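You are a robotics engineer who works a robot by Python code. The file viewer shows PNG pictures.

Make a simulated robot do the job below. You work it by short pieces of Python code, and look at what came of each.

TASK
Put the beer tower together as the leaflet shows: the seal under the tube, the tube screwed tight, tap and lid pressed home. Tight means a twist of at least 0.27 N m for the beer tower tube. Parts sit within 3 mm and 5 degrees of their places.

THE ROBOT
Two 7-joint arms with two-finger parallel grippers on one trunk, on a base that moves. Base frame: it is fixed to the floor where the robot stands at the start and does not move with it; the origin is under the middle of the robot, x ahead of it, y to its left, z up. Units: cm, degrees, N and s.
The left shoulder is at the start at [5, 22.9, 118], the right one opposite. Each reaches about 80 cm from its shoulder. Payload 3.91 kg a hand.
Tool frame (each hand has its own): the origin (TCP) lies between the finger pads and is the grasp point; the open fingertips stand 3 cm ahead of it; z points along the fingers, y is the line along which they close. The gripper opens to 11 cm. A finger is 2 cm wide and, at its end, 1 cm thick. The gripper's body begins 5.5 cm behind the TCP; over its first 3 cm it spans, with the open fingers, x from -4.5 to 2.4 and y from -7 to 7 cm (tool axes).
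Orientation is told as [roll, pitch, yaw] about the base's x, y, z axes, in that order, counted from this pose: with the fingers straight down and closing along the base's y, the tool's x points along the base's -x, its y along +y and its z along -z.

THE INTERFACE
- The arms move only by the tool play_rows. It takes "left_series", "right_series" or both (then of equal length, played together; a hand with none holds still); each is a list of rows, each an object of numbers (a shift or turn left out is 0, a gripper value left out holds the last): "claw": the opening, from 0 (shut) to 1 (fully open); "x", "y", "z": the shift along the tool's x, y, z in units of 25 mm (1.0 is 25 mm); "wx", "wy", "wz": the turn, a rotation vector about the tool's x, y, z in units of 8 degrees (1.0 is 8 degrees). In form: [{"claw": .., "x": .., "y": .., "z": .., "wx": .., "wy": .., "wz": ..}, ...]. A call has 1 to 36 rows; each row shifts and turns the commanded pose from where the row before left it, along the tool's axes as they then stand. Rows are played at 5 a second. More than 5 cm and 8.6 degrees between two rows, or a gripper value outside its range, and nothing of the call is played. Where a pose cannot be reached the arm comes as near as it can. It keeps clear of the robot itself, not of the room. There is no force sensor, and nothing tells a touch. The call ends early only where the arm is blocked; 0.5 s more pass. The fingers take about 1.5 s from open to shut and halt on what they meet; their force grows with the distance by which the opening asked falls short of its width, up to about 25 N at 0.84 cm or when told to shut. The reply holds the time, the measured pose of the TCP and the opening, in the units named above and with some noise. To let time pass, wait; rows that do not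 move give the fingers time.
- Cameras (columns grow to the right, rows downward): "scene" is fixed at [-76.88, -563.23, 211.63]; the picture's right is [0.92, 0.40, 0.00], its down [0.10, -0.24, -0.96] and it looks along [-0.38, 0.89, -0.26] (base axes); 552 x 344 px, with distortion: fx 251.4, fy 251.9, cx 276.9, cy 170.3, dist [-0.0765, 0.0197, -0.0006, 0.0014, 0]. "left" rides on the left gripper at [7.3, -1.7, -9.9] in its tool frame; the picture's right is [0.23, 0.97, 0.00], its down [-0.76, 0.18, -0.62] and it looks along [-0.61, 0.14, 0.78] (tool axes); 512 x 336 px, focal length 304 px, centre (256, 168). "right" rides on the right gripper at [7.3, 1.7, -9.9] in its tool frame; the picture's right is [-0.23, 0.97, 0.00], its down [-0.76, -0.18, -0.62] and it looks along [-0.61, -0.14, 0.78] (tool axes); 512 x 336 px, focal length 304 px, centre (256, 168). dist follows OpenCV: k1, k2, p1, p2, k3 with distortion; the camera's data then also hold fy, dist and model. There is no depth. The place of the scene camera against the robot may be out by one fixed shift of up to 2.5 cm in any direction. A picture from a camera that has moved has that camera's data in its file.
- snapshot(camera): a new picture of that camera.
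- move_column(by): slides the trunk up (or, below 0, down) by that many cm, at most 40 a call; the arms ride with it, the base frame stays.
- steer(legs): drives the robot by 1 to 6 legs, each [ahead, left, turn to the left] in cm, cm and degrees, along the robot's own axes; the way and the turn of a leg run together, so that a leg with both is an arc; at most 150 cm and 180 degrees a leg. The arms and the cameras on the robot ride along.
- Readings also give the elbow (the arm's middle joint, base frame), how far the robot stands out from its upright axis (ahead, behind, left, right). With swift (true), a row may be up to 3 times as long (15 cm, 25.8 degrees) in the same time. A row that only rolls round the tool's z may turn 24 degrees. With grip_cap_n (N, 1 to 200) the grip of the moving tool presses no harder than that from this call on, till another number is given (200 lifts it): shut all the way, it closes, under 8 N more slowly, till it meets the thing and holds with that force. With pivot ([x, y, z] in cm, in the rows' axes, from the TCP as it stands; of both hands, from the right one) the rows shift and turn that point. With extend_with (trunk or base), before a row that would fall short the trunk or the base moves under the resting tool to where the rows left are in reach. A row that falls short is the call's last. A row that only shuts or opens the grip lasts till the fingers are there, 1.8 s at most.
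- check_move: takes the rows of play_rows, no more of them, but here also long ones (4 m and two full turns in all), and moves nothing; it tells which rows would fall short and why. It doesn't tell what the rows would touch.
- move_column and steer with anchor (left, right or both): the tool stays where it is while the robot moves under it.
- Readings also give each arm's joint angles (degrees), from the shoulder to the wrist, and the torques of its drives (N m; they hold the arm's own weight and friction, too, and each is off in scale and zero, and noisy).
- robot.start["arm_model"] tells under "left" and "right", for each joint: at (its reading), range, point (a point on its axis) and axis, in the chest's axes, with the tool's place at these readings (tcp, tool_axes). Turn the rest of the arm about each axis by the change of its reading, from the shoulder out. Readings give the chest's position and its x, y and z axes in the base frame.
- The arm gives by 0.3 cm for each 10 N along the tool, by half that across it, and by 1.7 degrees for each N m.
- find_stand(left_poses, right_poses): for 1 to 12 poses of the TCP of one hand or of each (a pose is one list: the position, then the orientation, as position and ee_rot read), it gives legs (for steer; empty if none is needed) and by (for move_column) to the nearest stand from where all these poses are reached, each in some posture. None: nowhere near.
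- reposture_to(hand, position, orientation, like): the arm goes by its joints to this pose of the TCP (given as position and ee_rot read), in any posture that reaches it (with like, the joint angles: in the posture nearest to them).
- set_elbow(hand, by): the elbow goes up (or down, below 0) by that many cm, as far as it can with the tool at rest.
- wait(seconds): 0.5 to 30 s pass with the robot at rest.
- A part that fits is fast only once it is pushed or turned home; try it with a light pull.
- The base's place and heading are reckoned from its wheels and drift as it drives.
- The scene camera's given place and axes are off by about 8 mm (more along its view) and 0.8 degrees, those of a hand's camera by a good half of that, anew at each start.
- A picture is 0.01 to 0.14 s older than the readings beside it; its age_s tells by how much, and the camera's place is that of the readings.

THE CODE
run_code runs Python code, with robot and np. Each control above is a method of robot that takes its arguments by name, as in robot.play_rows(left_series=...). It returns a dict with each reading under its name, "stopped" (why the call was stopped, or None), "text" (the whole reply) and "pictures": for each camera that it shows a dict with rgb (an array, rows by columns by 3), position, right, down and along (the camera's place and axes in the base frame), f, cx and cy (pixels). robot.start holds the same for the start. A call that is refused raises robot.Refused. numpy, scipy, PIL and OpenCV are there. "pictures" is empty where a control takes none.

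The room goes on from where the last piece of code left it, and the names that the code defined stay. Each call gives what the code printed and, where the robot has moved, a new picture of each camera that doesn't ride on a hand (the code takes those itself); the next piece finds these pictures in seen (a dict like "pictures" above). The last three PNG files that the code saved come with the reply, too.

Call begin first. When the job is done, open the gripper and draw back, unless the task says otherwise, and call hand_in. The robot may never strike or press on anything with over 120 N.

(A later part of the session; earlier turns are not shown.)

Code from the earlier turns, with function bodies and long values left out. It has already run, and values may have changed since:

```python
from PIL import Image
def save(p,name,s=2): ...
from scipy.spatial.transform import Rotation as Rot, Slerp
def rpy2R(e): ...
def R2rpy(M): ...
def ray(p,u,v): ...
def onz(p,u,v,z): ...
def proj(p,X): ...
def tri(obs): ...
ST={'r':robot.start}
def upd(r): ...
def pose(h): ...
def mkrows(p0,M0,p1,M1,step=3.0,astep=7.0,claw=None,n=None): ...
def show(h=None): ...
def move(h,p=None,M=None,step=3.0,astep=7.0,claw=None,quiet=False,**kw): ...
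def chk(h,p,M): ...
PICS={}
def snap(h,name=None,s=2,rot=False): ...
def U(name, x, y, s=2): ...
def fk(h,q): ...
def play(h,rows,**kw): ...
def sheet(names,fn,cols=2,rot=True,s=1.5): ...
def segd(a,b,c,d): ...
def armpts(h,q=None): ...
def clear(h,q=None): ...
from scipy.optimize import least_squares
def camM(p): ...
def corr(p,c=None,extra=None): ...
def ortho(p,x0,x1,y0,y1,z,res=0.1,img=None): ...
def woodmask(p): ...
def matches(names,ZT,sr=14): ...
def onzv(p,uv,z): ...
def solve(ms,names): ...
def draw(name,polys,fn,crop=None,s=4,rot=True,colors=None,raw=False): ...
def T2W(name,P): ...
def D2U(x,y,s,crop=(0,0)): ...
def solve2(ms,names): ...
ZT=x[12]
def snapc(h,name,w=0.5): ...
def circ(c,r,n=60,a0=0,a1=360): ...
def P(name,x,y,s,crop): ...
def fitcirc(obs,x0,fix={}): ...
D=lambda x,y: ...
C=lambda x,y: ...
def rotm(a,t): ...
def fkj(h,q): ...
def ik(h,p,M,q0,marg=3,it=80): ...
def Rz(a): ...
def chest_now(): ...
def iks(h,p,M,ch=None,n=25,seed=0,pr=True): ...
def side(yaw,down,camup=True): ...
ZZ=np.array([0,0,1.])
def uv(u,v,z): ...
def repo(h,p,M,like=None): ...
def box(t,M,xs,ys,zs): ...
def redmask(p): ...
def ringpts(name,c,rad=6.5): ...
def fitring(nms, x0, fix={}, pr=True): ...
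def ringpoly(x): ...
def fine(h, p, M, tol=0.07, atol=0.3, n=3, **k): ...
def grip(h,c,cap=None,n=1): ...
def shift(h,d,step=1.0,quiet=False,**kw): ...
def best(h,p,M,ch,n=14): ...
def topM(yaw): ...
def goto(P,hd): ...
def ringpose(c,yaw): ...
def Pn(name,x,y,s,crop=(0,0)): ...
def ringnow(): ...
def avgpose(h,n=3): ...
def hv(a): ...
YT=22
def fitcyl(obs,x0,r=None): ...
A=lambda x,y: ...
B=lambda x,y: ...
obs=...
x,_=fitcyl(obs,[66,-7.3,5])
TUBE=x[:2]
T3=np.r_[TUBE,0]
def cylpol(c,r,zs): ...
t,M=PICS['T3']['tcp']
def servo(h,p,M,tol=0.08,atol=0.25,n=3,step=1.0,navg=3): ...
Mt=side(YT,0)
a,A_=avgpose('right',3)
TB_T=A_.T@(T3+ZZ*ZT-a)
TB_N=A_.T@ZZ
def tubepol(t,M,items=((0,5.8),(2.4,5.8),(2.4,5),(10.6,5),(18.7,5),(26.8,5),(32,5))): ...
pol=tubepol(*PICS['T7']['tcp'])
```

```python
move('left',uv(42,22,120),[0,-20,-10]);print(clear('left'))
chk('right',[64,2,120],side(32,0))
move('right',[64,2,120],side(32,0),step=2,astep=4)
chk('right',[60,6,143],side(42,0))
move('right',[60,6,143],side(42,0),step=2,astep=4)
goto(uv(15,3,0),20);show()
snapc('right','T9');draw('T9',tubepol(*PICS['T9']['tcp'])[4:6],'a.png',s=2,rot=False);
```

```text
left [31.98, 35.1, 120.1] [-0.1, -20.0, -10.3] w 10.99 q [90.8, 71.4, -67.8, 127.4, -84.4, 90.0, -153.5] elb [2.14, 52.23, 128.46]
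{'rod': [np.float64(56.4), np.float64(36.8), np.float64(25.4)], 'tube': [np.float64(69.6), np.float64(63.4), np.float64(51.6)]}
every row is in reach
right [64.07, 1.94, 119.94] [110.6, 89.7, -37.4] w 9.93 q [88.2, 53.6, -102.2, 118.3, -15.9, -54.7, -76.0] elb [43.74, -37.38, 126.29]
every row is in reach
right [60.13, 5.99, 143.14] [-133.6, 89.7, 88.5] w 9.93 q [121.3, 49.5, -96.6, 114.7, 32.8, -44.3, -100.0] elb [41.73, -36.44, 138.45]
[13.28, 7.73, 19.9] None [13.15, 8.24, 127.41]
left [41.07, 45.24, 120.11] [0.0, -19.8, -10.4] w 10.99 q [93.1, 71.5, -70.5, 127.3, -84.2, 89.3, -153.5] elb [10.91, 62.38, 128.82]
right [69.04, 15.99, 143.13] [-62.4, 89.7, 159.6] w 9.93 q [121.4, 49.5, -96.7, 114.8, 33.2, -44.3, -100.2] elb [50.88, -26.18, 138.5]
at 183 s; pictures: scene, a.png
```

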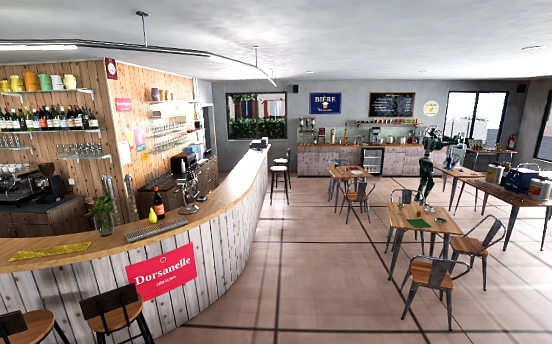

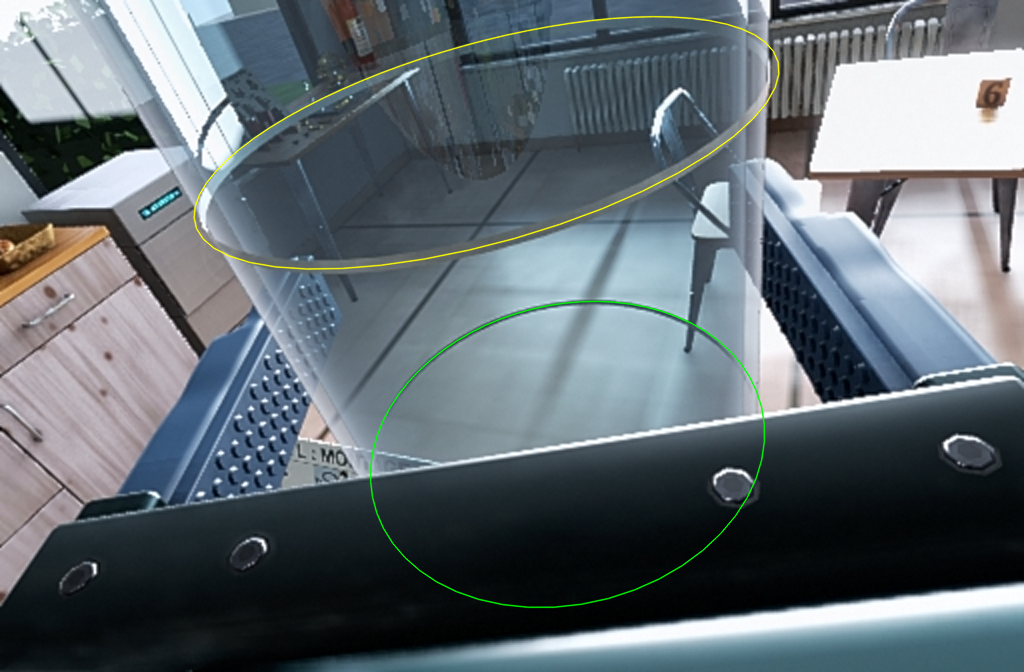

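```python
move('left',uv(53,12,113),[0,-10,15]);print(clear('left'));snapc('left','U0')
move('left',uv(53,27,113),[0,-15,-22]);print(clear('left'));snapc('left','U1')
r9=fitring(['U0','U1'],[58.6,36.4,97.37,4.77,3.88,0,0,0],{4:3.88,5:0,6:0,7:0})
def standpol(c): return [circ(np.r_[c,97.8],3.7),circ(np.r_[c,96.9],5.15),circ(np.r_[c,98],1.5),circ(np.r_[c,97.35],4.8)]
a=draw('U0',standpol(r9[:2]),None,(205,130,335,250),6);b=draw('U1',standpol(r9[:2]),None,(205,130,335,250),6)
Image.fromarray(np.hstack([a,b])).save('a.png')
```

```text
left [45.42, 29.13, 113.02] [-0.2, -9.9, 15.0] w 10.99 q [89.2, 34.4, -81.8, 123.2, -96.2, 95.5, -97.3] elb [29.37, 55.48, 128.2]
{'rod': [np.float64(34.3), np.float64(20.8), np.float64(13.8)], 'tube': [np.float64(66.9), np.float64(45.9), np.float64(37.7)]}
left [40.54, 43.41, 113.0] [0.2, -15.2, -22.0] w 10.99 q [83.8, 70.6, -76.1, 129.6, -91.1, 83.1, -163.1] elb [11.56, 62.65, 127.3]
{'rod': [np.float64(47.7), np.float64(25.8), np.float64(17.9)], 'tube': [np.float64(67.1), np.float64(61.3), np.float64(52.3)]}
[58.92 36.42 97.01  4.73  3.88  0.    0.    0.  ] med px 1.04 319
at 188 s; pictures: scene, a.png
```

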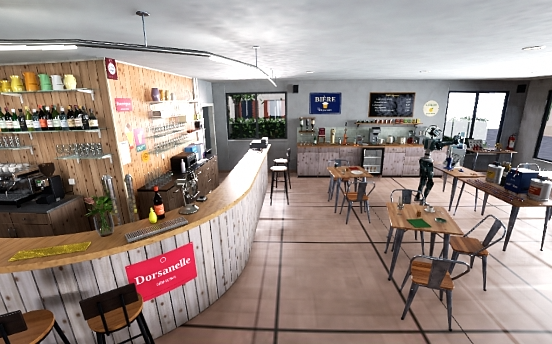

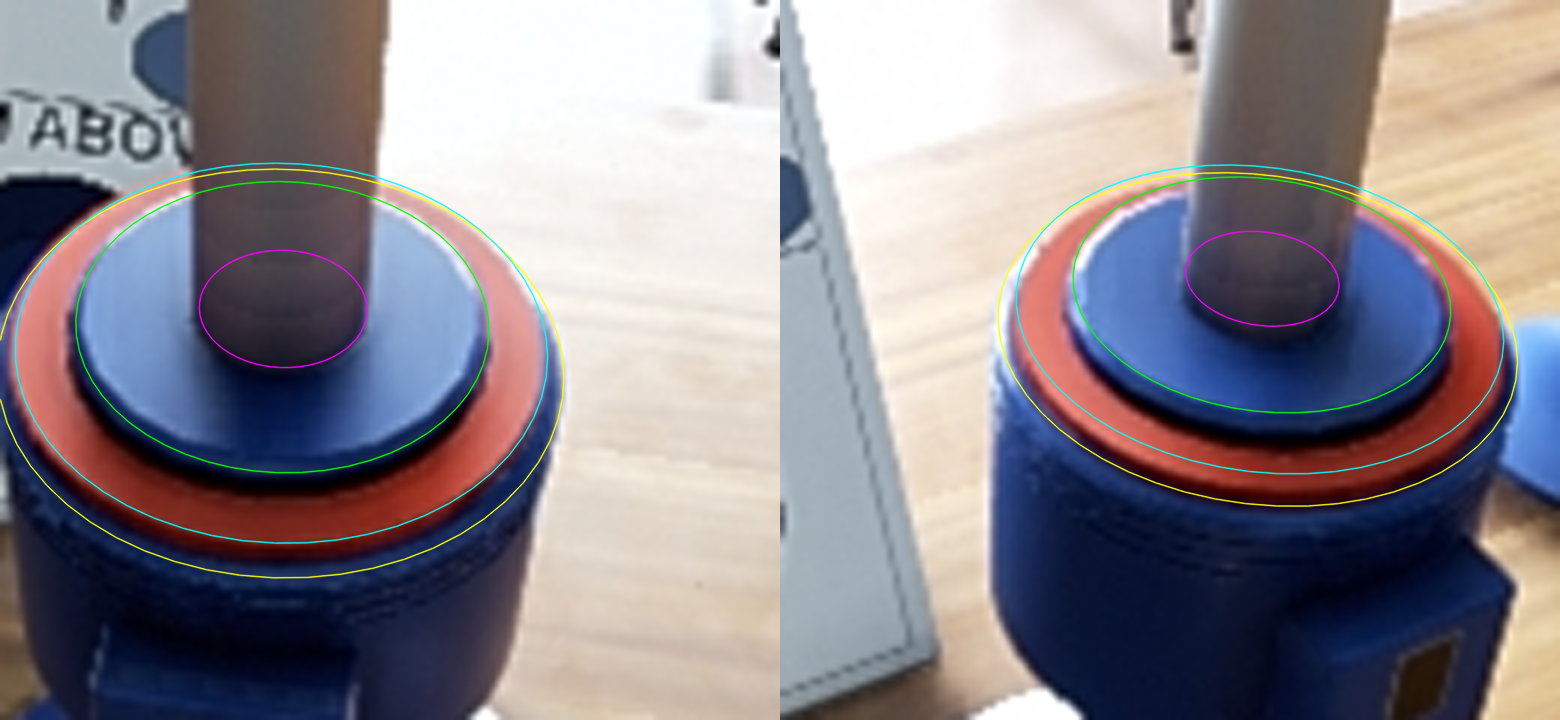

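```python
A=lambda x,y:P('U0',x,y,6,(205,130));B=lambda x,y:P('U1',x-780,y,6,(205,130))
x,e=fitcyl([A(188,40),A(193,250),A(386,40),A(373,250),B(1203,40),B(1187,250),B(1389,40),B(1358,230)],[58.7,36.4,1.5]);print(x,e)
SA=x[:2];S3=np.r_[SA,0]
def tubepose(b,yaw):
    M=side(yaw,0)
    # turn so that the tube's axis is upright
    n=M@TB_N;M=Rot.from_rotvec(np.cross(n,ZZ)).as_matrix()@M
    return np.array(b)-M@TB_T,M
move('left',uv(49,30,122),[0,-38,-25]);
shift('right',[0,0,2.5])
p,M=tubepose(S3+ZZ*122.5,52);chk('right',p,M)
move('right',p,M,step=1.5,astep=3)
snapc('right','U2');snapc('left','U3',0)
draw('U3',tubepol(*PICS['U2']['tcp'])[:4]+[circ(S3+ZZ*119,1.2)],'a.png',s=3);
```

```text
[58.78 36.41  1.58] [-0.01 -0.05 -0.05 -0.    0.08 -0.02  0.02  0.04]
!! ['left hand out of reach, approached as far as the arm can: row 4 (row 4: joint 7 at its end (1 is at the shoulder); short by 1.9 cm and 4.0 degrees)']
left [36.55, 44.74, 120.25] [-1.0, -34.0, -23.9] w 10.99 q [25.2, 52.5, 11.3, 137.5, -91.4, 107.8, -172.9] elb [10.61, 58.14, 112.27]
right [68.99, 15.81, 145.6] [-71.4, 89.7, 150.5] w 9.93 q [124.4, 48.9, -96.4, 112.6, 38.4, -43.9, -103.4] elb [50.5, -26.06, 139.69]
every row is in reach
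right [58.1, 35.65, 145.23] [26.0, 89.4, -102.1] w 9.93 q [121.6, 15.7, -91.4, 100.3, 33.2, -52.8, -92.8] elb [52.36, -9.07, 143.54]
at 196 s; pictures: scene, a.png
```

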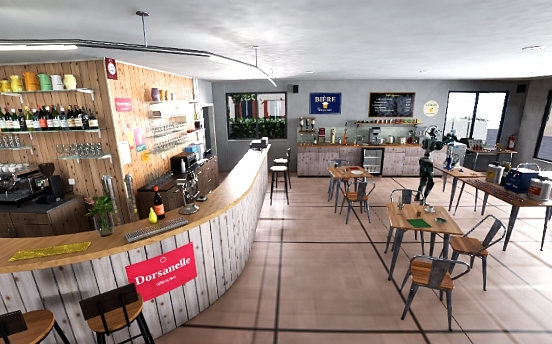

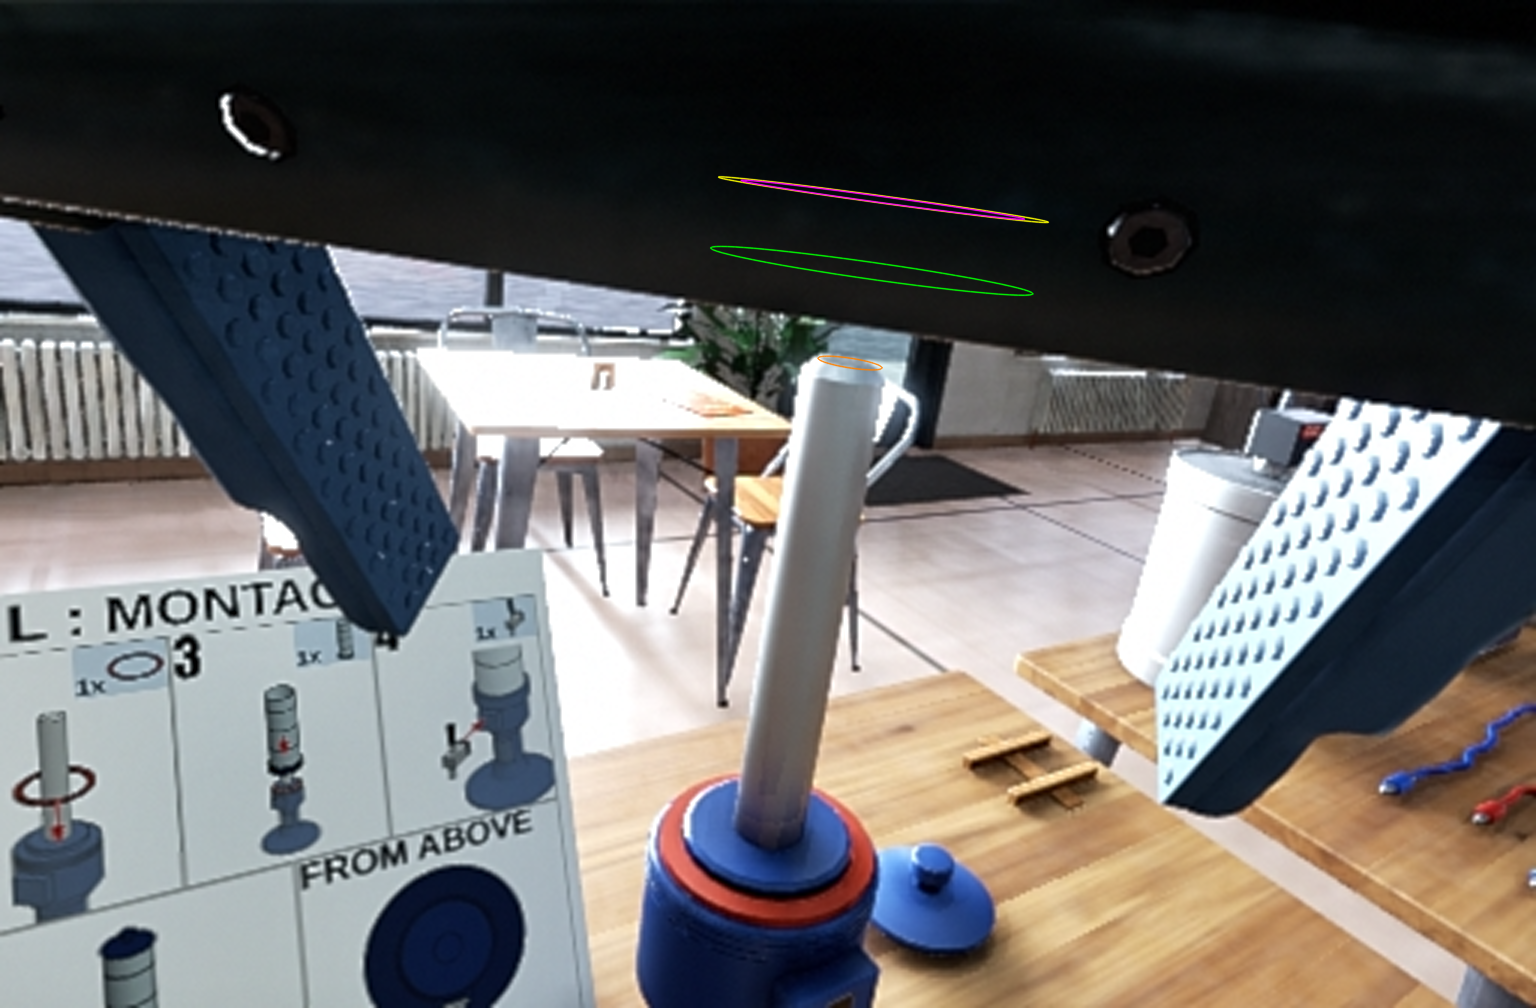

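```python
p,M=tubepose(S3+ZZ*113,52);move('right',p,M,step=1.2,astep=3)
snapc('right','U4');snapc('left','U5',0)
draw('U5',tubepol(*PICS['U4']['tcp'])[:4],'a.png',(190,100,360,280),s=4)
p,M=tubepose(S3+ZZ*100.5,52);move('right',p,M,step=1.2,astep=3)
servo('right',p,M,n=2);print(clear('right'))
move('left',uv(50,26,106),[0,-28,-15]);print(clear('left'))
snapc('right','U6');snapc('left','U7',0)
draw('U7',tubepol(*PICS['U6']['tcp'])[:4]+standpol(SA)[1:2],'b.png',s=3);
```

```text
right [58.19, 35.75, 135.71] [50.1, 89.8, -77.7] w 9.93 q [111.6, 16.0, -96.4, 107.6, 15.8, -57.5, -82.7] elb [54.82, -8.21, 138.55]
right [58.05, 35.47, 123.54] [44.9, 89.7, -82.9] w 9.93 q [96.2, 15.2, -103.6, 109.9, -5.3, -62.5, -75.2] elb [56.47, -7.27, 130.46]
right err [ 0.04 -0.08  0.01] [-0.09  0.07  0.03] q [96.0, 15.0, -103.7, 109.4, -5.2, -62.2, -75.3]
{'rod': [np.float64(43.5), np.float64(19.1), np.float64(2.8)], 'tube': [np.float64(22.9), np.float64(22.8), np.float64(34.1)]}
left [38.16, 41.62, 105.87] [0.3, -28.0, -14.6] w 10.99 q [8.5, 57.1, -10.7, 142.2, -120.5, 88.0, -163.4] elb [5.51, 57.15, 111.07]
{'rod': [np.float64(48.3), np.float64(29.0), np.float64(19.8)], 'tube': [np.float64(67.0), np.float64(60.5), np.float64(51.3)]}
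at 209 s; pictures: scene, a.png, b.png
```

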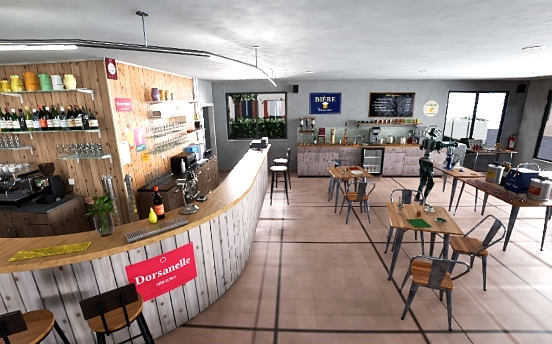

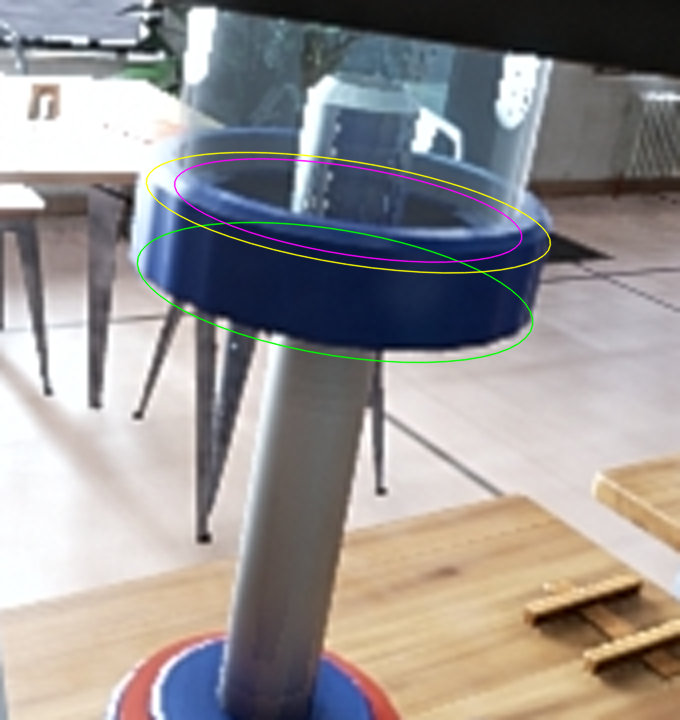

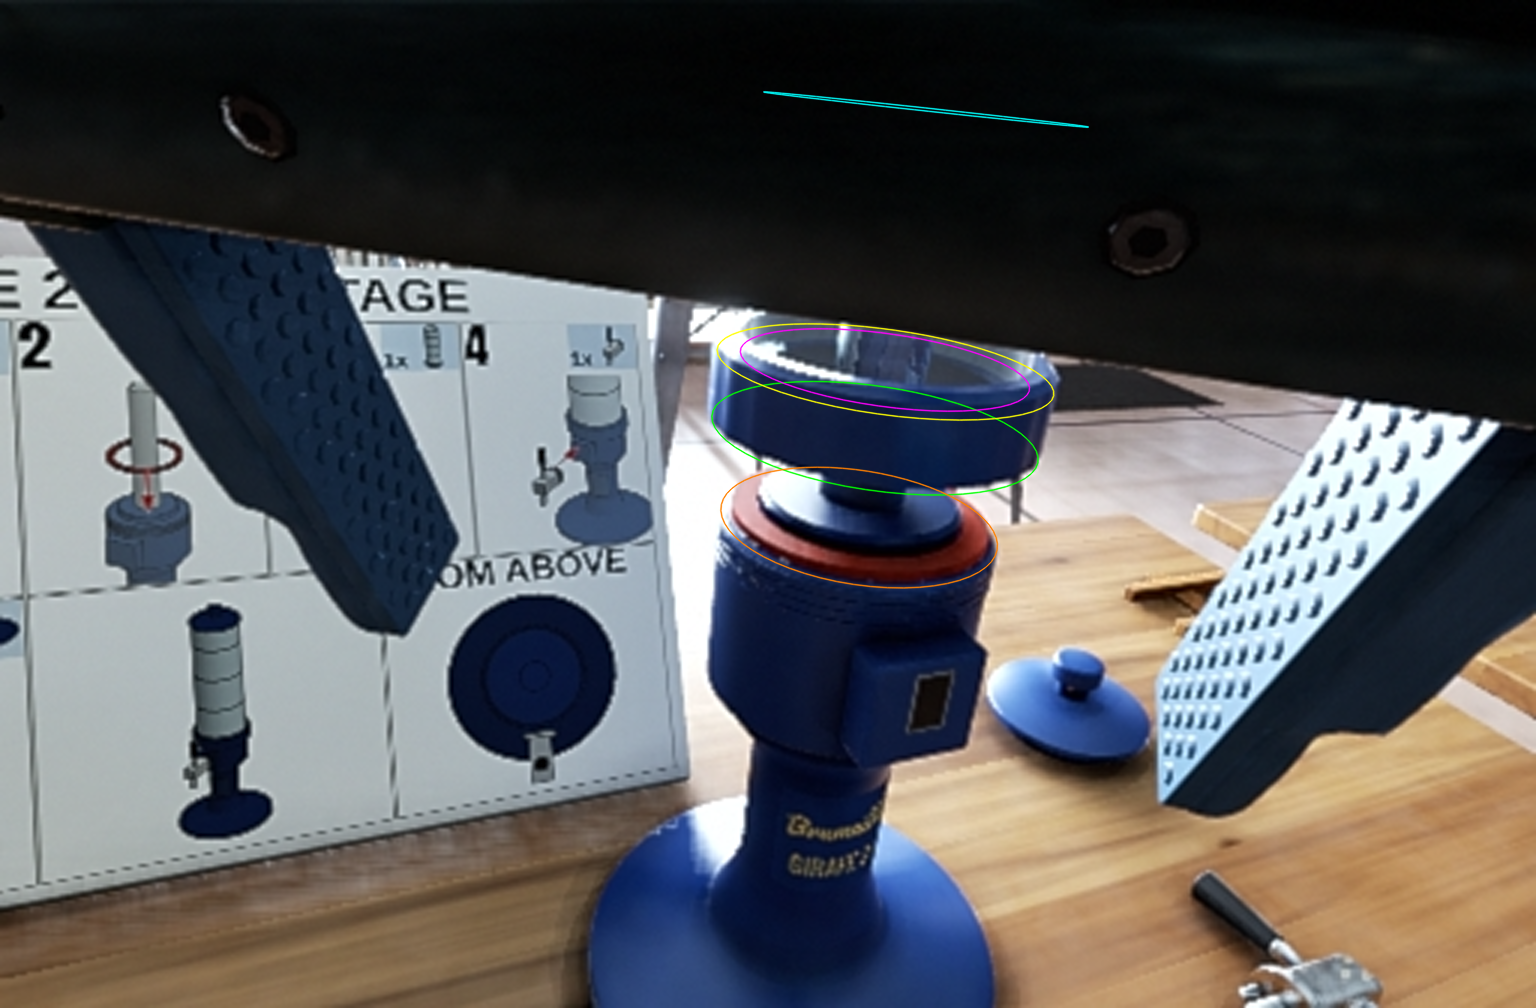

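```python
pv=S3-hv(-65)*17+ZZ*106
sol=iks('left',pv,side(-65,0))
move('left',uv(52,36,112),[0,-15,0]);print(clear('left'))
def roll(h,deg,step=15,dz=0,**kw):
    n=int(np.ceil(abs(deg)/step));return play(h,[dict(wz=deg/n/8,z=dz/n/2.5)]*n,**kw)
print([l for l in ST['r']['text'].split('\n') if 'allow' in l])
```

```text
[  33.   18.   21.   60.   96. -111.   98.] marg 4 elb [ 23.  47. 104.] {'rod': [36, 32, 15], 'tube': [64, 64, 56]}
[ 33.  20.  18.  60. -82. 110. -82.] marg 5 elb [ 23.  48. 104.] {'rod': [36, 32, 15], 'tube': [64, 65, 56]}
[ 31.  33.  -5.  60. 121. -97.  93.] marg 18 elb [ 19.  52. 106.] {'rod': [42, 34, 15], 'tube': [67, 71, 56]}
[ 31.  35.  -8.  60. -56.  95. -88.] marg 20 elb [ 18.  53. 107.] {'rod': [42, 34, 15], 'tube': [67, 71, 56]}
[ 36.  45. -30.  60. -38.  87. -95.] marg 28 elb [ 17.  56. 110.] {'rod': [44, 34, 15], 'tube': [67, 74, 56]}
[  53.   55.  -70.   60.  -10.   81. -110.] marg 34 elb [ 17.  60. 116.] {'rod': [45, 34, 15], 'tube': [67, 74, 56]}
[  79.   53. -118.   60. -161.  -82.   55.] marg 3 elb [ 20.  61. 123.] {'rod': [43, 34, 15], 'tube': [67, 74, 56]}
left [36.55, 51.76, 112.2] [-0.2, -15.1, -0.2] w 10.99 q [23.3, 73.1, -9.5, 129.3, -98.9, 97.0, -158.1] elb [5.14, 61.07, 119.92]
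{'rod': [np.float64(48.2), np.float64(31.6), np.float64(25.2)], 'tube': [np.float64(66.8), np.float64(68.0), np.float64(61.1)]}
["left joints allow a turn about the tool's z of: [10.0, -330.0]"]
at 210 s; pictures: scene
```

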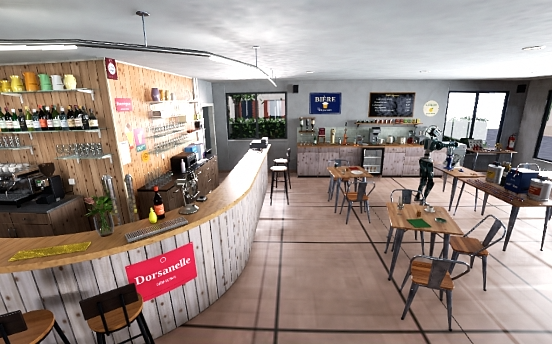

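```python
pv=S3-hv(-65)*19+ZZ*107
r=chk('left',pv,side(-65,0))
if 'every row' in r['text']:
    move('left',pv,side(-65,0));print(clear('left'))
    snapc('right','U8');snapc('left','U9',0)
    TB_T=TB_T+TB_N*0.27
    pol=tubepol(*PICS['U8']['tcp'],items=((0,6),(3,6)))+standpol(SA)[1:2]+[circ(S3+ZZ*90.5,5.15)]
    draw('U9',pol,'b.png',s=3,rot=False);
```

```text
every row is in reach
left [50.84, 53.41, 107.16] [108.4, 89.8, -136.5] w 10.99 q [35.8, 45.1, -26.7, 59.2, -38.8, 90.0, -93.6] elb [16.04, 56.76, 110.49]
{'rod': [np.float64(44.3), np.float64(35.9), np.float64(16.9)], 'tube': [np.float64(66.8), np.float64(74.4), np.float64(57.3)]}
at 216 s; pictures: scene, b.png
```

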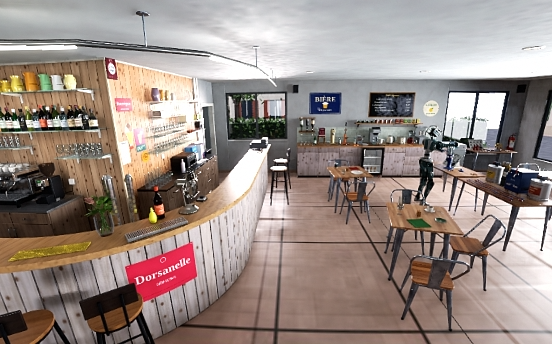

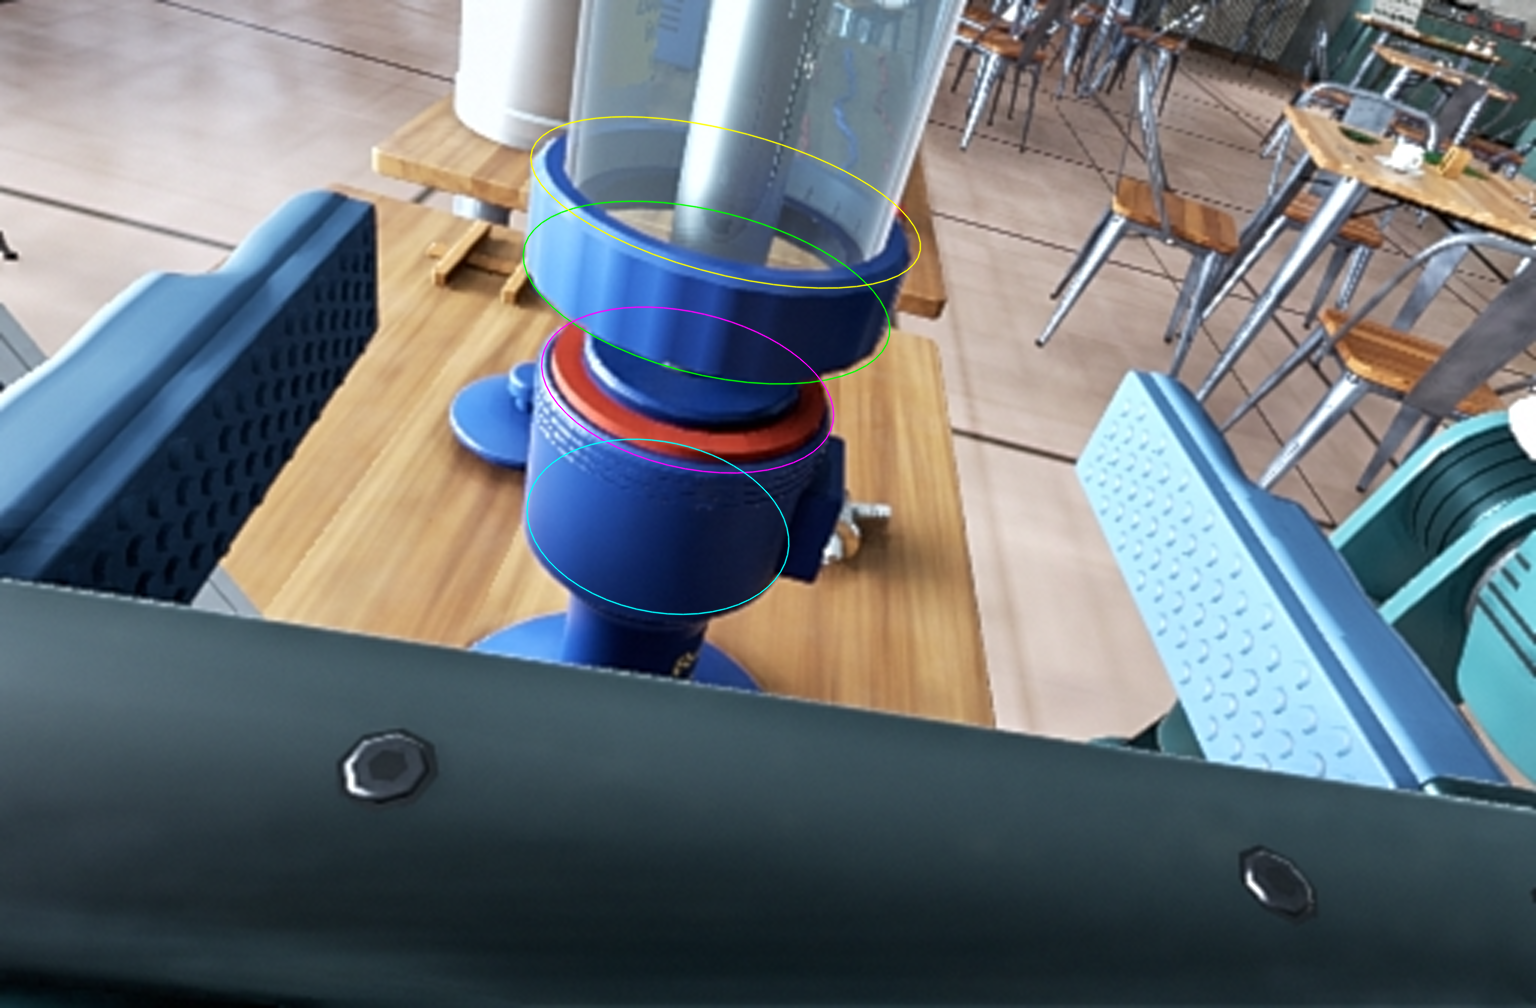

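```python
a=draw('U9',[],None,(165,25,325,205),5,rot=False);b=draw('U7',[],None,(220,85,370,265),5)
Image.fromarray(np.hstack([a,b])).save('a.png')
```

```text
at 216 s; pictures: a.png
```

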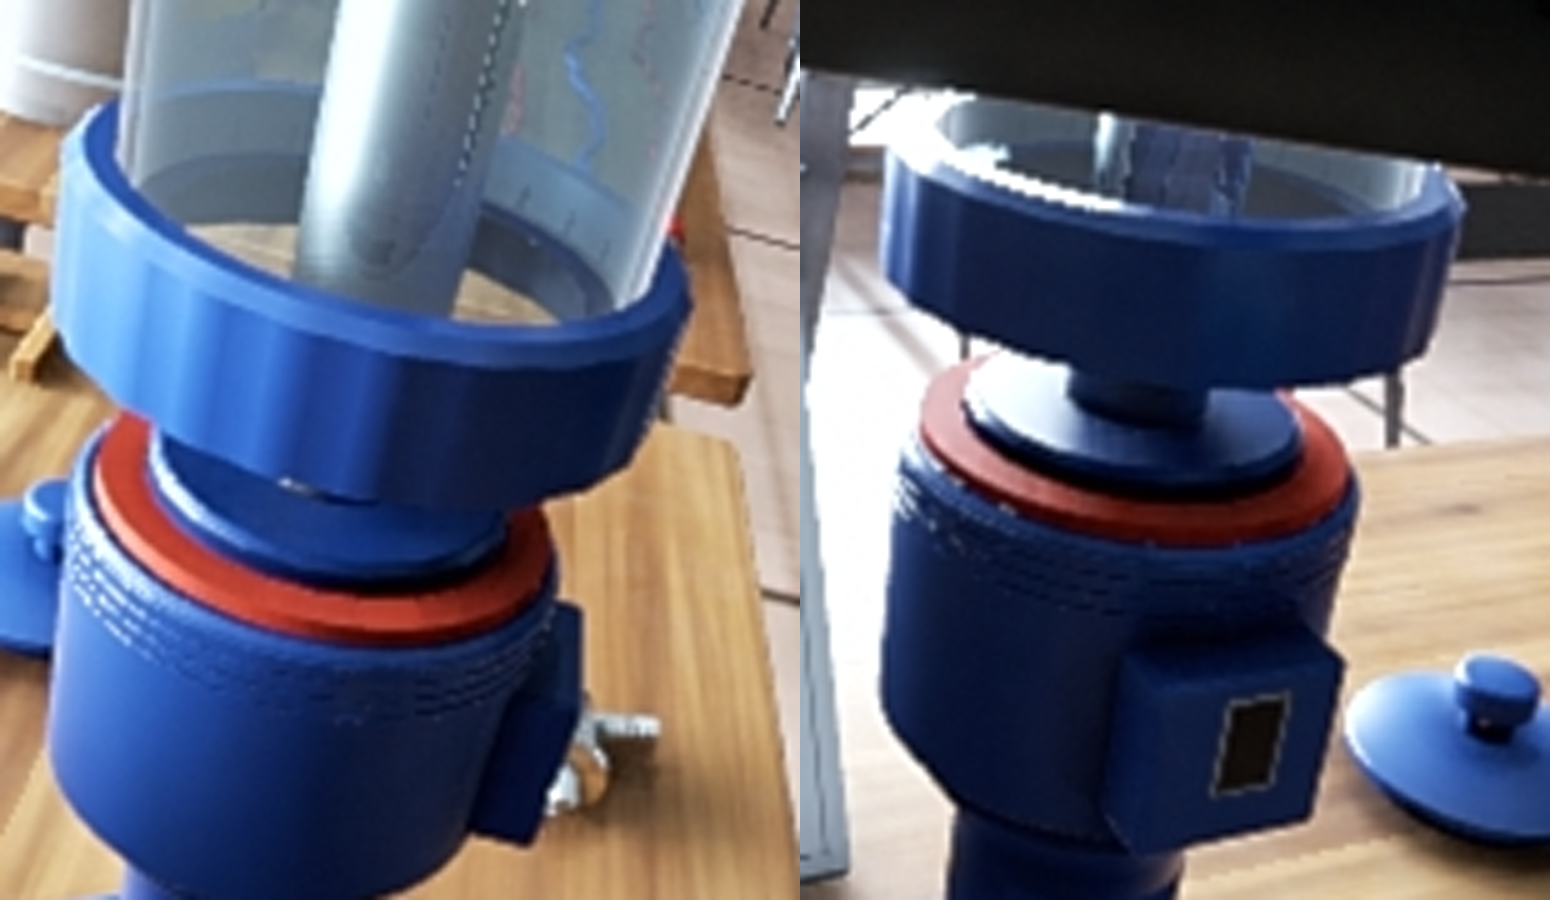

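```python
A=lambda x,y:Pn('U9',x,y,5,(165,25));B=lambda x,y:P('U7',x-800,y,5,(220,85))
print('collar',fitcyl([A(61,170),A(54,300),A(690,315),A(640,445),B(886,175),B(884,270),B(1461,225),B(1432,335)],[58.7,36.4,6]))
print('head',fitcyl([A(72,480),A(47,730),A(555,565),B(896,470),B(882,690),B(1360,500),B(1334,610)],[58.7,36.4,5.2]))
print('tube',fitcyl([A(129,10),A(120,140),A(741,10),A(655,275)],[58.7,36.4,5],5))
print('rod',fitcyl([A(338,10),A(297,260),A(523,10),A(458,290),B(1068,385),B(1205,400)],[58.7,36.4,1.5]))
t,M=PICS['U8']['tcp'];print(t+M@TB_T,M@TB_N)
```

```text
collar (array([58.88, 36.38,  5.86]), array([ 0.02, -0.05,  0.01, -0.05,  0.08, -0.04,  0.04, -0.01]))
head (array([58.99, 36.34,  5.14]), array([-0.03, -0.02, -0.05,  0.09, -0.04,  0.03,  0.01]))
tube (array([58.91, 36.27]), array([ 0.04, -0.04, -0.03,  0.03]))
rod (array([58.87, 36.42,  1.53]), array([ 0.05, -0.04, -0.05,  0.06, -0.01, -0.01]))
[ 58.83  36.37 100.73] [0. 0. 1.]
at 216 s; pictures: none, as the robot has not moved
```

```python
def avgstate(h,n=3):
    ps=[];Ms=[];ts=[]
    for i in range(n):
        upd(robot.wait(seconds=0.5));a,b=pose(h);ps.append(a);Ms.append(b);ts.append(ST['r'][h+'_joint torques'])
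    return np.mean(ps,0),Rot.from_matrix(Ms).mean().as_matrix(),np.mean(ts,0)
def wrench(h,dt):
    # force and moment that the hand puts on its surroundings, from a change of the drive torques
    J=fkj(h,ST['r'][h+'_joint angles'])[3].copy();J[:3]/=100;C=np.array(ST['r']['chest axes']).T
    sg=np.array([.4,.4,.25,.25,.06,.06,.04]);Aa=np.vstack([J.T/sg[:,None],np.diag([1/30]*3+[1/1.]*3)])
    w=np.linalg.lstsq(Aa,np.r_[dt/sg,np.zeros(6)],rcond=None)[0];return np.r_[C@w[:3],C@w[3:]]
shift('right',[0.04,0,-2.3],0.5)
t,M,tq0=avgstate('right');print(t+M@TB_T,tq0)
for i in range(5):
    shift('right',[0,0,-0.4],0.2,quiet=True);t,M,tq=avgstate('right',2);w=wrench('right',tq-tq0);print(t+M@TB_T,tq-tq0,w)
    if w[2]<-3: break
snapc('left','V0',0)
draw('V0',tubepol(t,M,items=((0,5.86),(3,5.86))),'a.png',(165,25,325,205),5,rot=False);
```

```text
right [58.13, 35.58, 121.07] [27.4, 89.6, -100.4] w 9.93 q [93.7, 14.6, -105.7, 108.7, -9.0, -62.7, -73.2] elb [56.12, -6.81, 128.97]
[58.87 36.41 98.48] [16.13  0.28  8.2  -0.74 -1.43 -0.5  -0.07]
[58.77 36.24 98.16] [-0.16  0.05  0.02  0.   -0.02  0.04  0.05] [ 0.16 -0.03 -0.23  0.09 -0.01  0.07]
[58.91 36.28 97.75] [ 0.15  0.02 -0.12  0.04  0.01  0.    0.06] [ 0.03 -0.37 -0.15  0.07  0.02  0.05]
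[58.88 36.41 97.22] [-0.12 -0.14 -0.04  0.24  0.    0.01  0.02] [-0.65 -0.39 -0.13  0.03 -0.   -0.04]
[58.87 36.39 96.96] [-0.08 -0.02 -0.06  0.27 -0.05  0.02  0.04] [-0.54 -0.93 -0.19  0.1  -0.03  0.06]
[58.83 36.42 96.62] [-0.41  0.11 -0.44  0.36 -0.04  0.    0.03] [-0.68 -1.72 -1.15  0.23 -0.14  0.11]
at 228 s; pictures: scene, a.png
```

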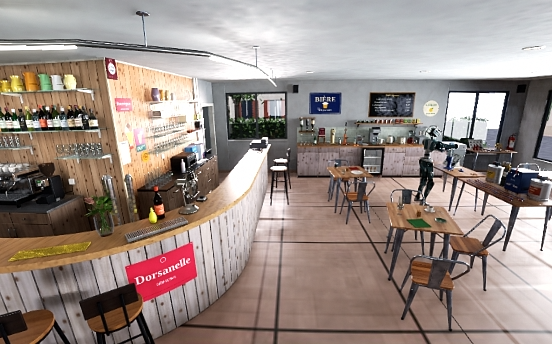

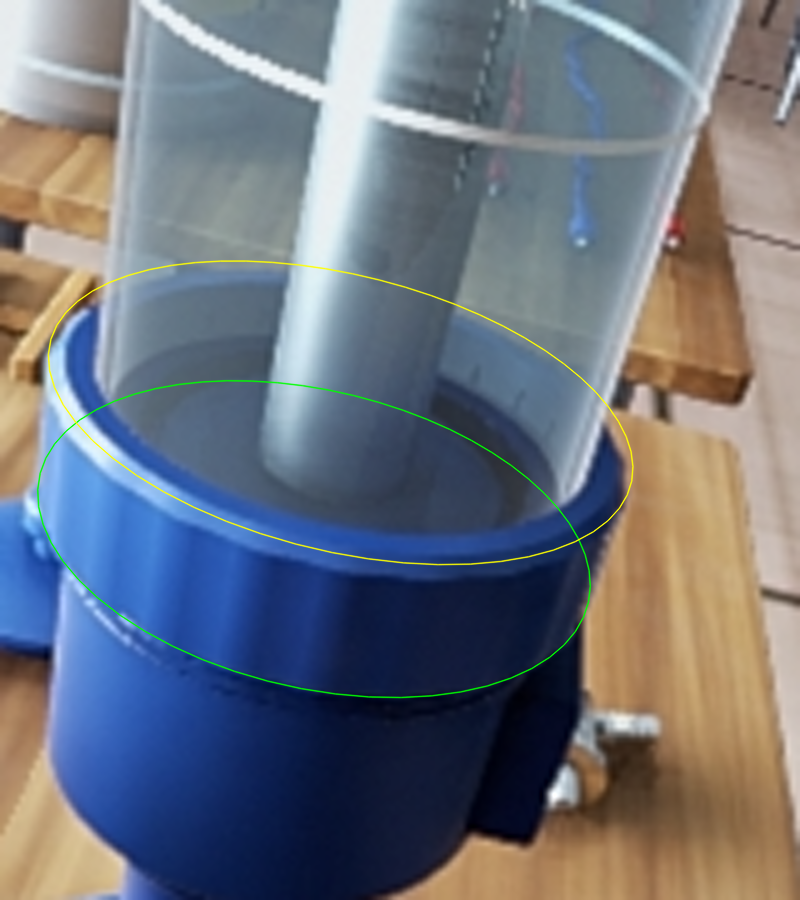

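```python
for i in range(8):
    shift('right',[0,0,-0.15],0.2,quiet=True);t,M,tq=avgstate('right',2);w=wrench('right',tq-tq0);print(t+M@TB_T,M@TB_N*57.3,tq-tq0,w)
    if w[2]<-5: break
snapc('left','V1',0);snapc('right','V2',0)
draw('V1',tubepol(t,M,items=((0,5.86),(3,5.86))),'a.png',(165,25,325,205),5,rot=False);
draw('V2',tubepol(*PICS['V2']['tcp'],items=((18.43,5),(26.53,5))),'b.png',s=2,rot=False);
```

```text
[58.89 36.43 96.44] [ 0.01 -0.11 57.3 ] [-1.52  0.08 -1.32  0.11  0.48 -0.02 -0.04] [-0.66 -0.5  -3.03  0.01 -0.06 -0.23]
[58.95 36.38 96.38] [-0.19 -0.09 57.3 ] [-3.27  0.38 -2.73 -0.09  1.07  0.2   0.03] [ 0.33 -0.3  -6.55  0.06 -0.01 -0.1 ]
at 231 s; pictures: scene, a.png, b.png
```

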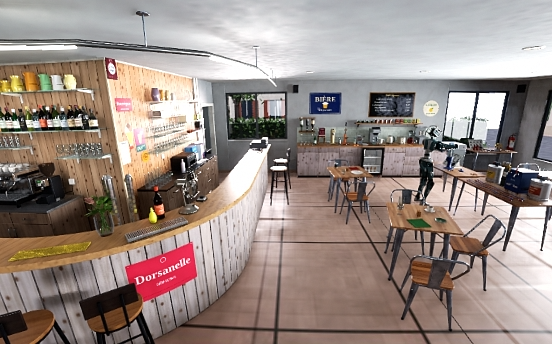

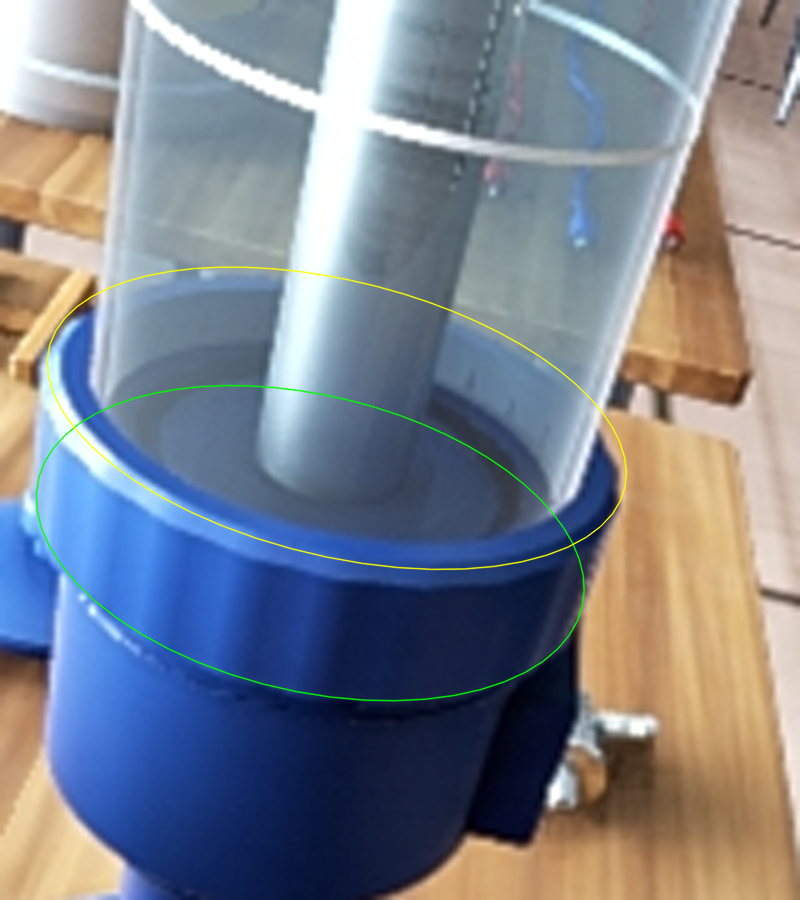

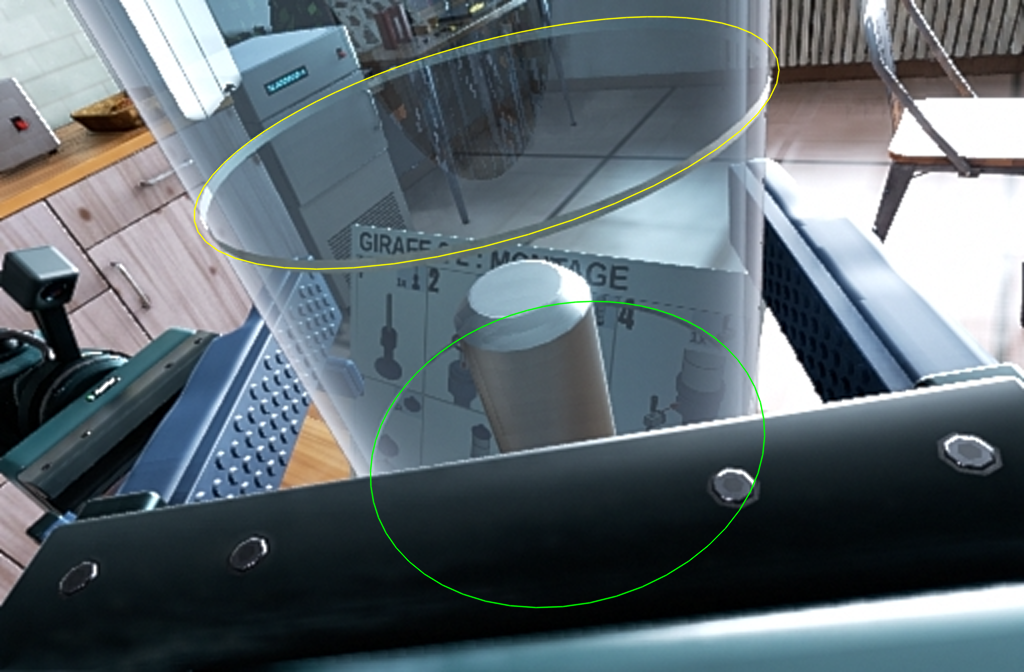

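```python
rows=[dict(wx=-2.5/8,x=-0.003/2.5)]*12
print(robot.check_move(right_series=rows)['text'])
piv=[0,float(TB_T[1]),float(TB_T[2])]
for k in range(2):
    play('right',rows[:6],pivot=piv)
    t,M,tq=avgstate('right',2);print(t+M@TB_T,M@TB_N*57.3,tq,ST['r']['right_joint angles'])
snapc('left','V3',0)
a=draw('V1',[],None,(165,25,325,205),4,rot=False);b=draw('V3',[],None,(165,25,325,205),4,rot=False)
Image.fromarray(np.hstack([a,b])).save('a.png')
```

```text
every row is in reach
[58.89 36.61 96.45] [-0.4  -0.17 57.3 ] [11.3   0.93  4.49 -0.76  0.03 -0.21 -0.08] [90.0, 5.4, -105.9, 104.1, -6.3, -82.3, -74.6]
[58.85 36.5  96.58] [-0.32  0.04 57.3 ] [10.84  0.4   4.39 -0.37  0.08 -0.31  0.01] [87.4, -3.8, -103.3, 95.8, -2.1, -98.1, -77.4]
at 236 s; pictures: scene, a.png
```

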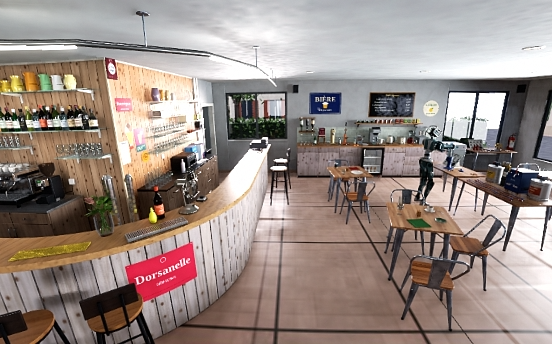

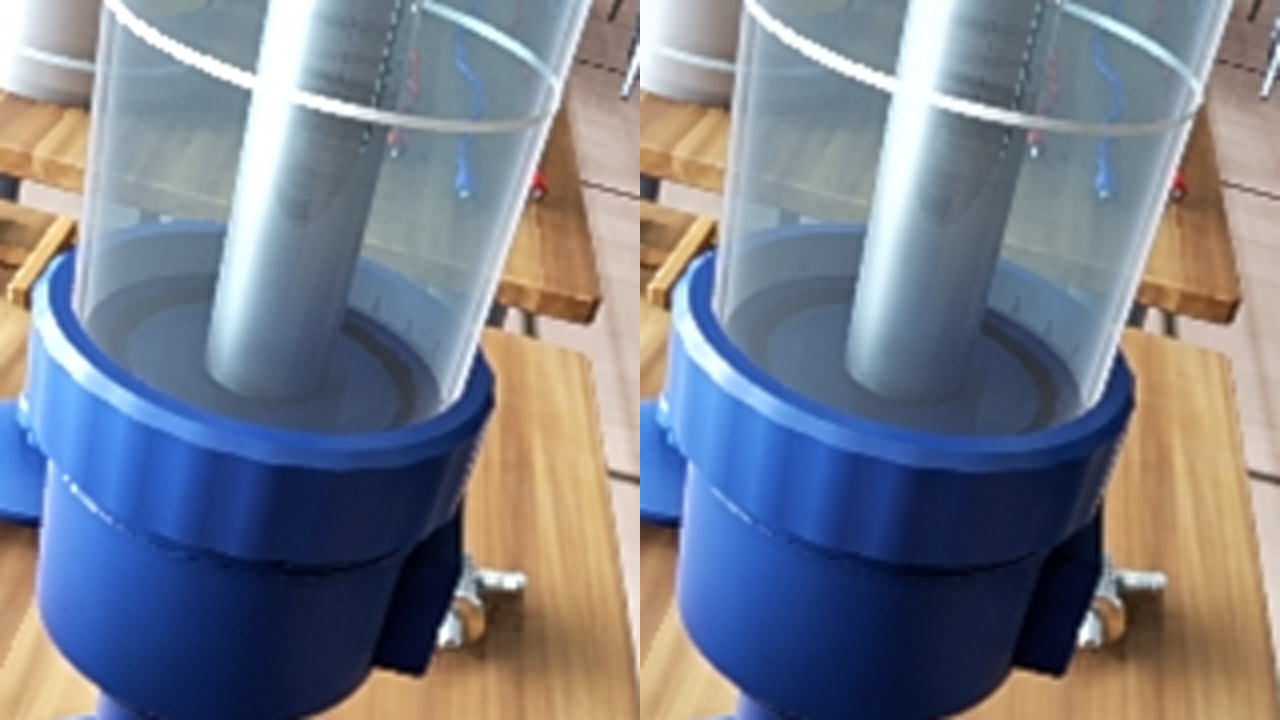

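```python
grip('right',1.0)
play('right',[dict(z=-1/2.5)]*4);show('right')
t,M=pose('right')
move('right',S3-hv(40)*8+ZZ*t[2],side(40,0),step=1,astep=3)
move('right',S3-hv(58)*14+ZZ*(t[2]-2),side(58,5),step=1.5,astep=4)
OBS={'tower':(S3+ZZ*90,S3+ZZ*126,5.5)}
snapc('right','V4');snapc('left','V5',0)
draw('V4',cylpol(SA,5,(106.8,114.9,123)),'a.png',s=2,rot=False);draw('V5',cylpol(SA,5,(106.8,))+cylpol(SA,5.86,(96.45,)),'b.png',s=2,rot=False);
c,hd=chest_now()
for yaw,dn in ((60,20),(60,30),(75,25)):
    print(yaw,dn);iks('right',S3+ZZ*84.5,side(yaw,dn),n=12)
```

```text
right width 10.99
right [54.05, 34.56, 118.72] [93.3, 89.7, -64.5] w 10.99 q [86.7, -4.6, -103.7, 102.3, -2.7, -105.5, -77.5] elb [53.27, 3.2, 125.39]
right [52.57, 31.29, 118.63] [-93.8, 89.9, 126.3] w 10.99 q [89.9, 9.2, -107.6, 119.5, -8.6, -91.5, -74.6] elb [55.9, -3.86, 126.69]
right [51.39, 24.56, 116.77] [-1.7, 84.9, -124.1] w 10.99 q [93.7, 30.3, -115.3, 135.1, -16.6, -68.5, -71.8] elb [56.42, -14.96, 128.56]
60 20
[  17.   -8.  -37.   61. -155.   10.  -21.] marg 9 elb [34. -3. 99.] {'tower': [41, 12, 0]}
[  20.   -4.  -45.   61.    1.   -8. -169.] marg 3 elb [36. -4. 99.] {'tower': [41, 12, 0]}
[ 11. -20. -15.  61.  47. -18. 112.] marg 3 elb [29.  1. 99.] {'tower': [41, 12, 0]}
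[  11.  -20.  -15.   61. -132.   19.  -69.] marg 3 elb [29.  1. 99.] {'tower': [41, 12, 0]}
[  25.   -0.  -55.   61.  -26.  -10. -131.] marg 23 elb [ 38.  -5. 100.] {'tower': [41, 12, 0]}
[  28.    2.  -62.   61.  -38.  -12. -113.] marg 25 elb [ 40.  -6. 101.] {'tower': [41, 12, 0]}
[ 33.   4. -72.  61. 135.  16.  85.] marg 27 elb [ 42.  -6. 102.] {'tower': [40, 12, 0]}
[  50.    5. -103.   61.  -46.  -29.  -63.] marg 28 elb [ 48.  -4. 107.] {'tower': [37, 12, 0]}
60 30
[ 12. -20. -17.  64.  17. -28. 142.] marg 3 elb [ 29.   2. 100.] {'tower': [40, 11, -1]}
[  24.   -3.  -49.   64.    5.  -23. -168.] marg 4 elb [ 37.  -4. 100.] {'tower': [40, 11, -1]}
[  38.    5.  -76.   65.   -8.  -24. -125.] marg 28 elb [ 44.  -6. 103.] {'tower': [39, 11, -1]}
[  57.    4. -108.   64.  -18.  -28.  -81.] marg 27 elb [ 50.  -3. 110.] {'tower': [35, 11, -1]}
75 25
[ 16. -20.  -8.  59.  47. -39. 104.] marg 3 elb [ 31.   2. 100.] {'tower': [39, 12, -1]}
[  16.  -20.   -8.   59. -133.   39.  -76.] marg 3 elb [ 31.   2. 100.] {'tower': [39, 12, -1]}
[  42.    7.  -80.   59.   35.   -4. -169.] marg 3 elb [ 46.  -6. 105.] {'tower': [39, 12, -1]}
[  43.    8.  -82.   59. -157.    3.   26.] marg 7 elb [ 46.  -6. 105.] {'tower': [39, 12, -1]}
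[  45.    8.  -85.   59.   -4.   -3. -125.] marg 31 elb [ 47.  -6. 106.] {'tower': [39, 12, -1]}
[ 46.   8. -88.  59. 155.   3.  79.] marg 9 elb [ 47.  -6. 106.] {'tower': [39, 12, -1]}
[  54.    7. -103.   59.  -63.  -10.  -49.] marg 30 elb [ 50.  -5. 109.] {'tower': [37, 12, -1]}
at 242 s; pictures: scene, a.png, b.png
```

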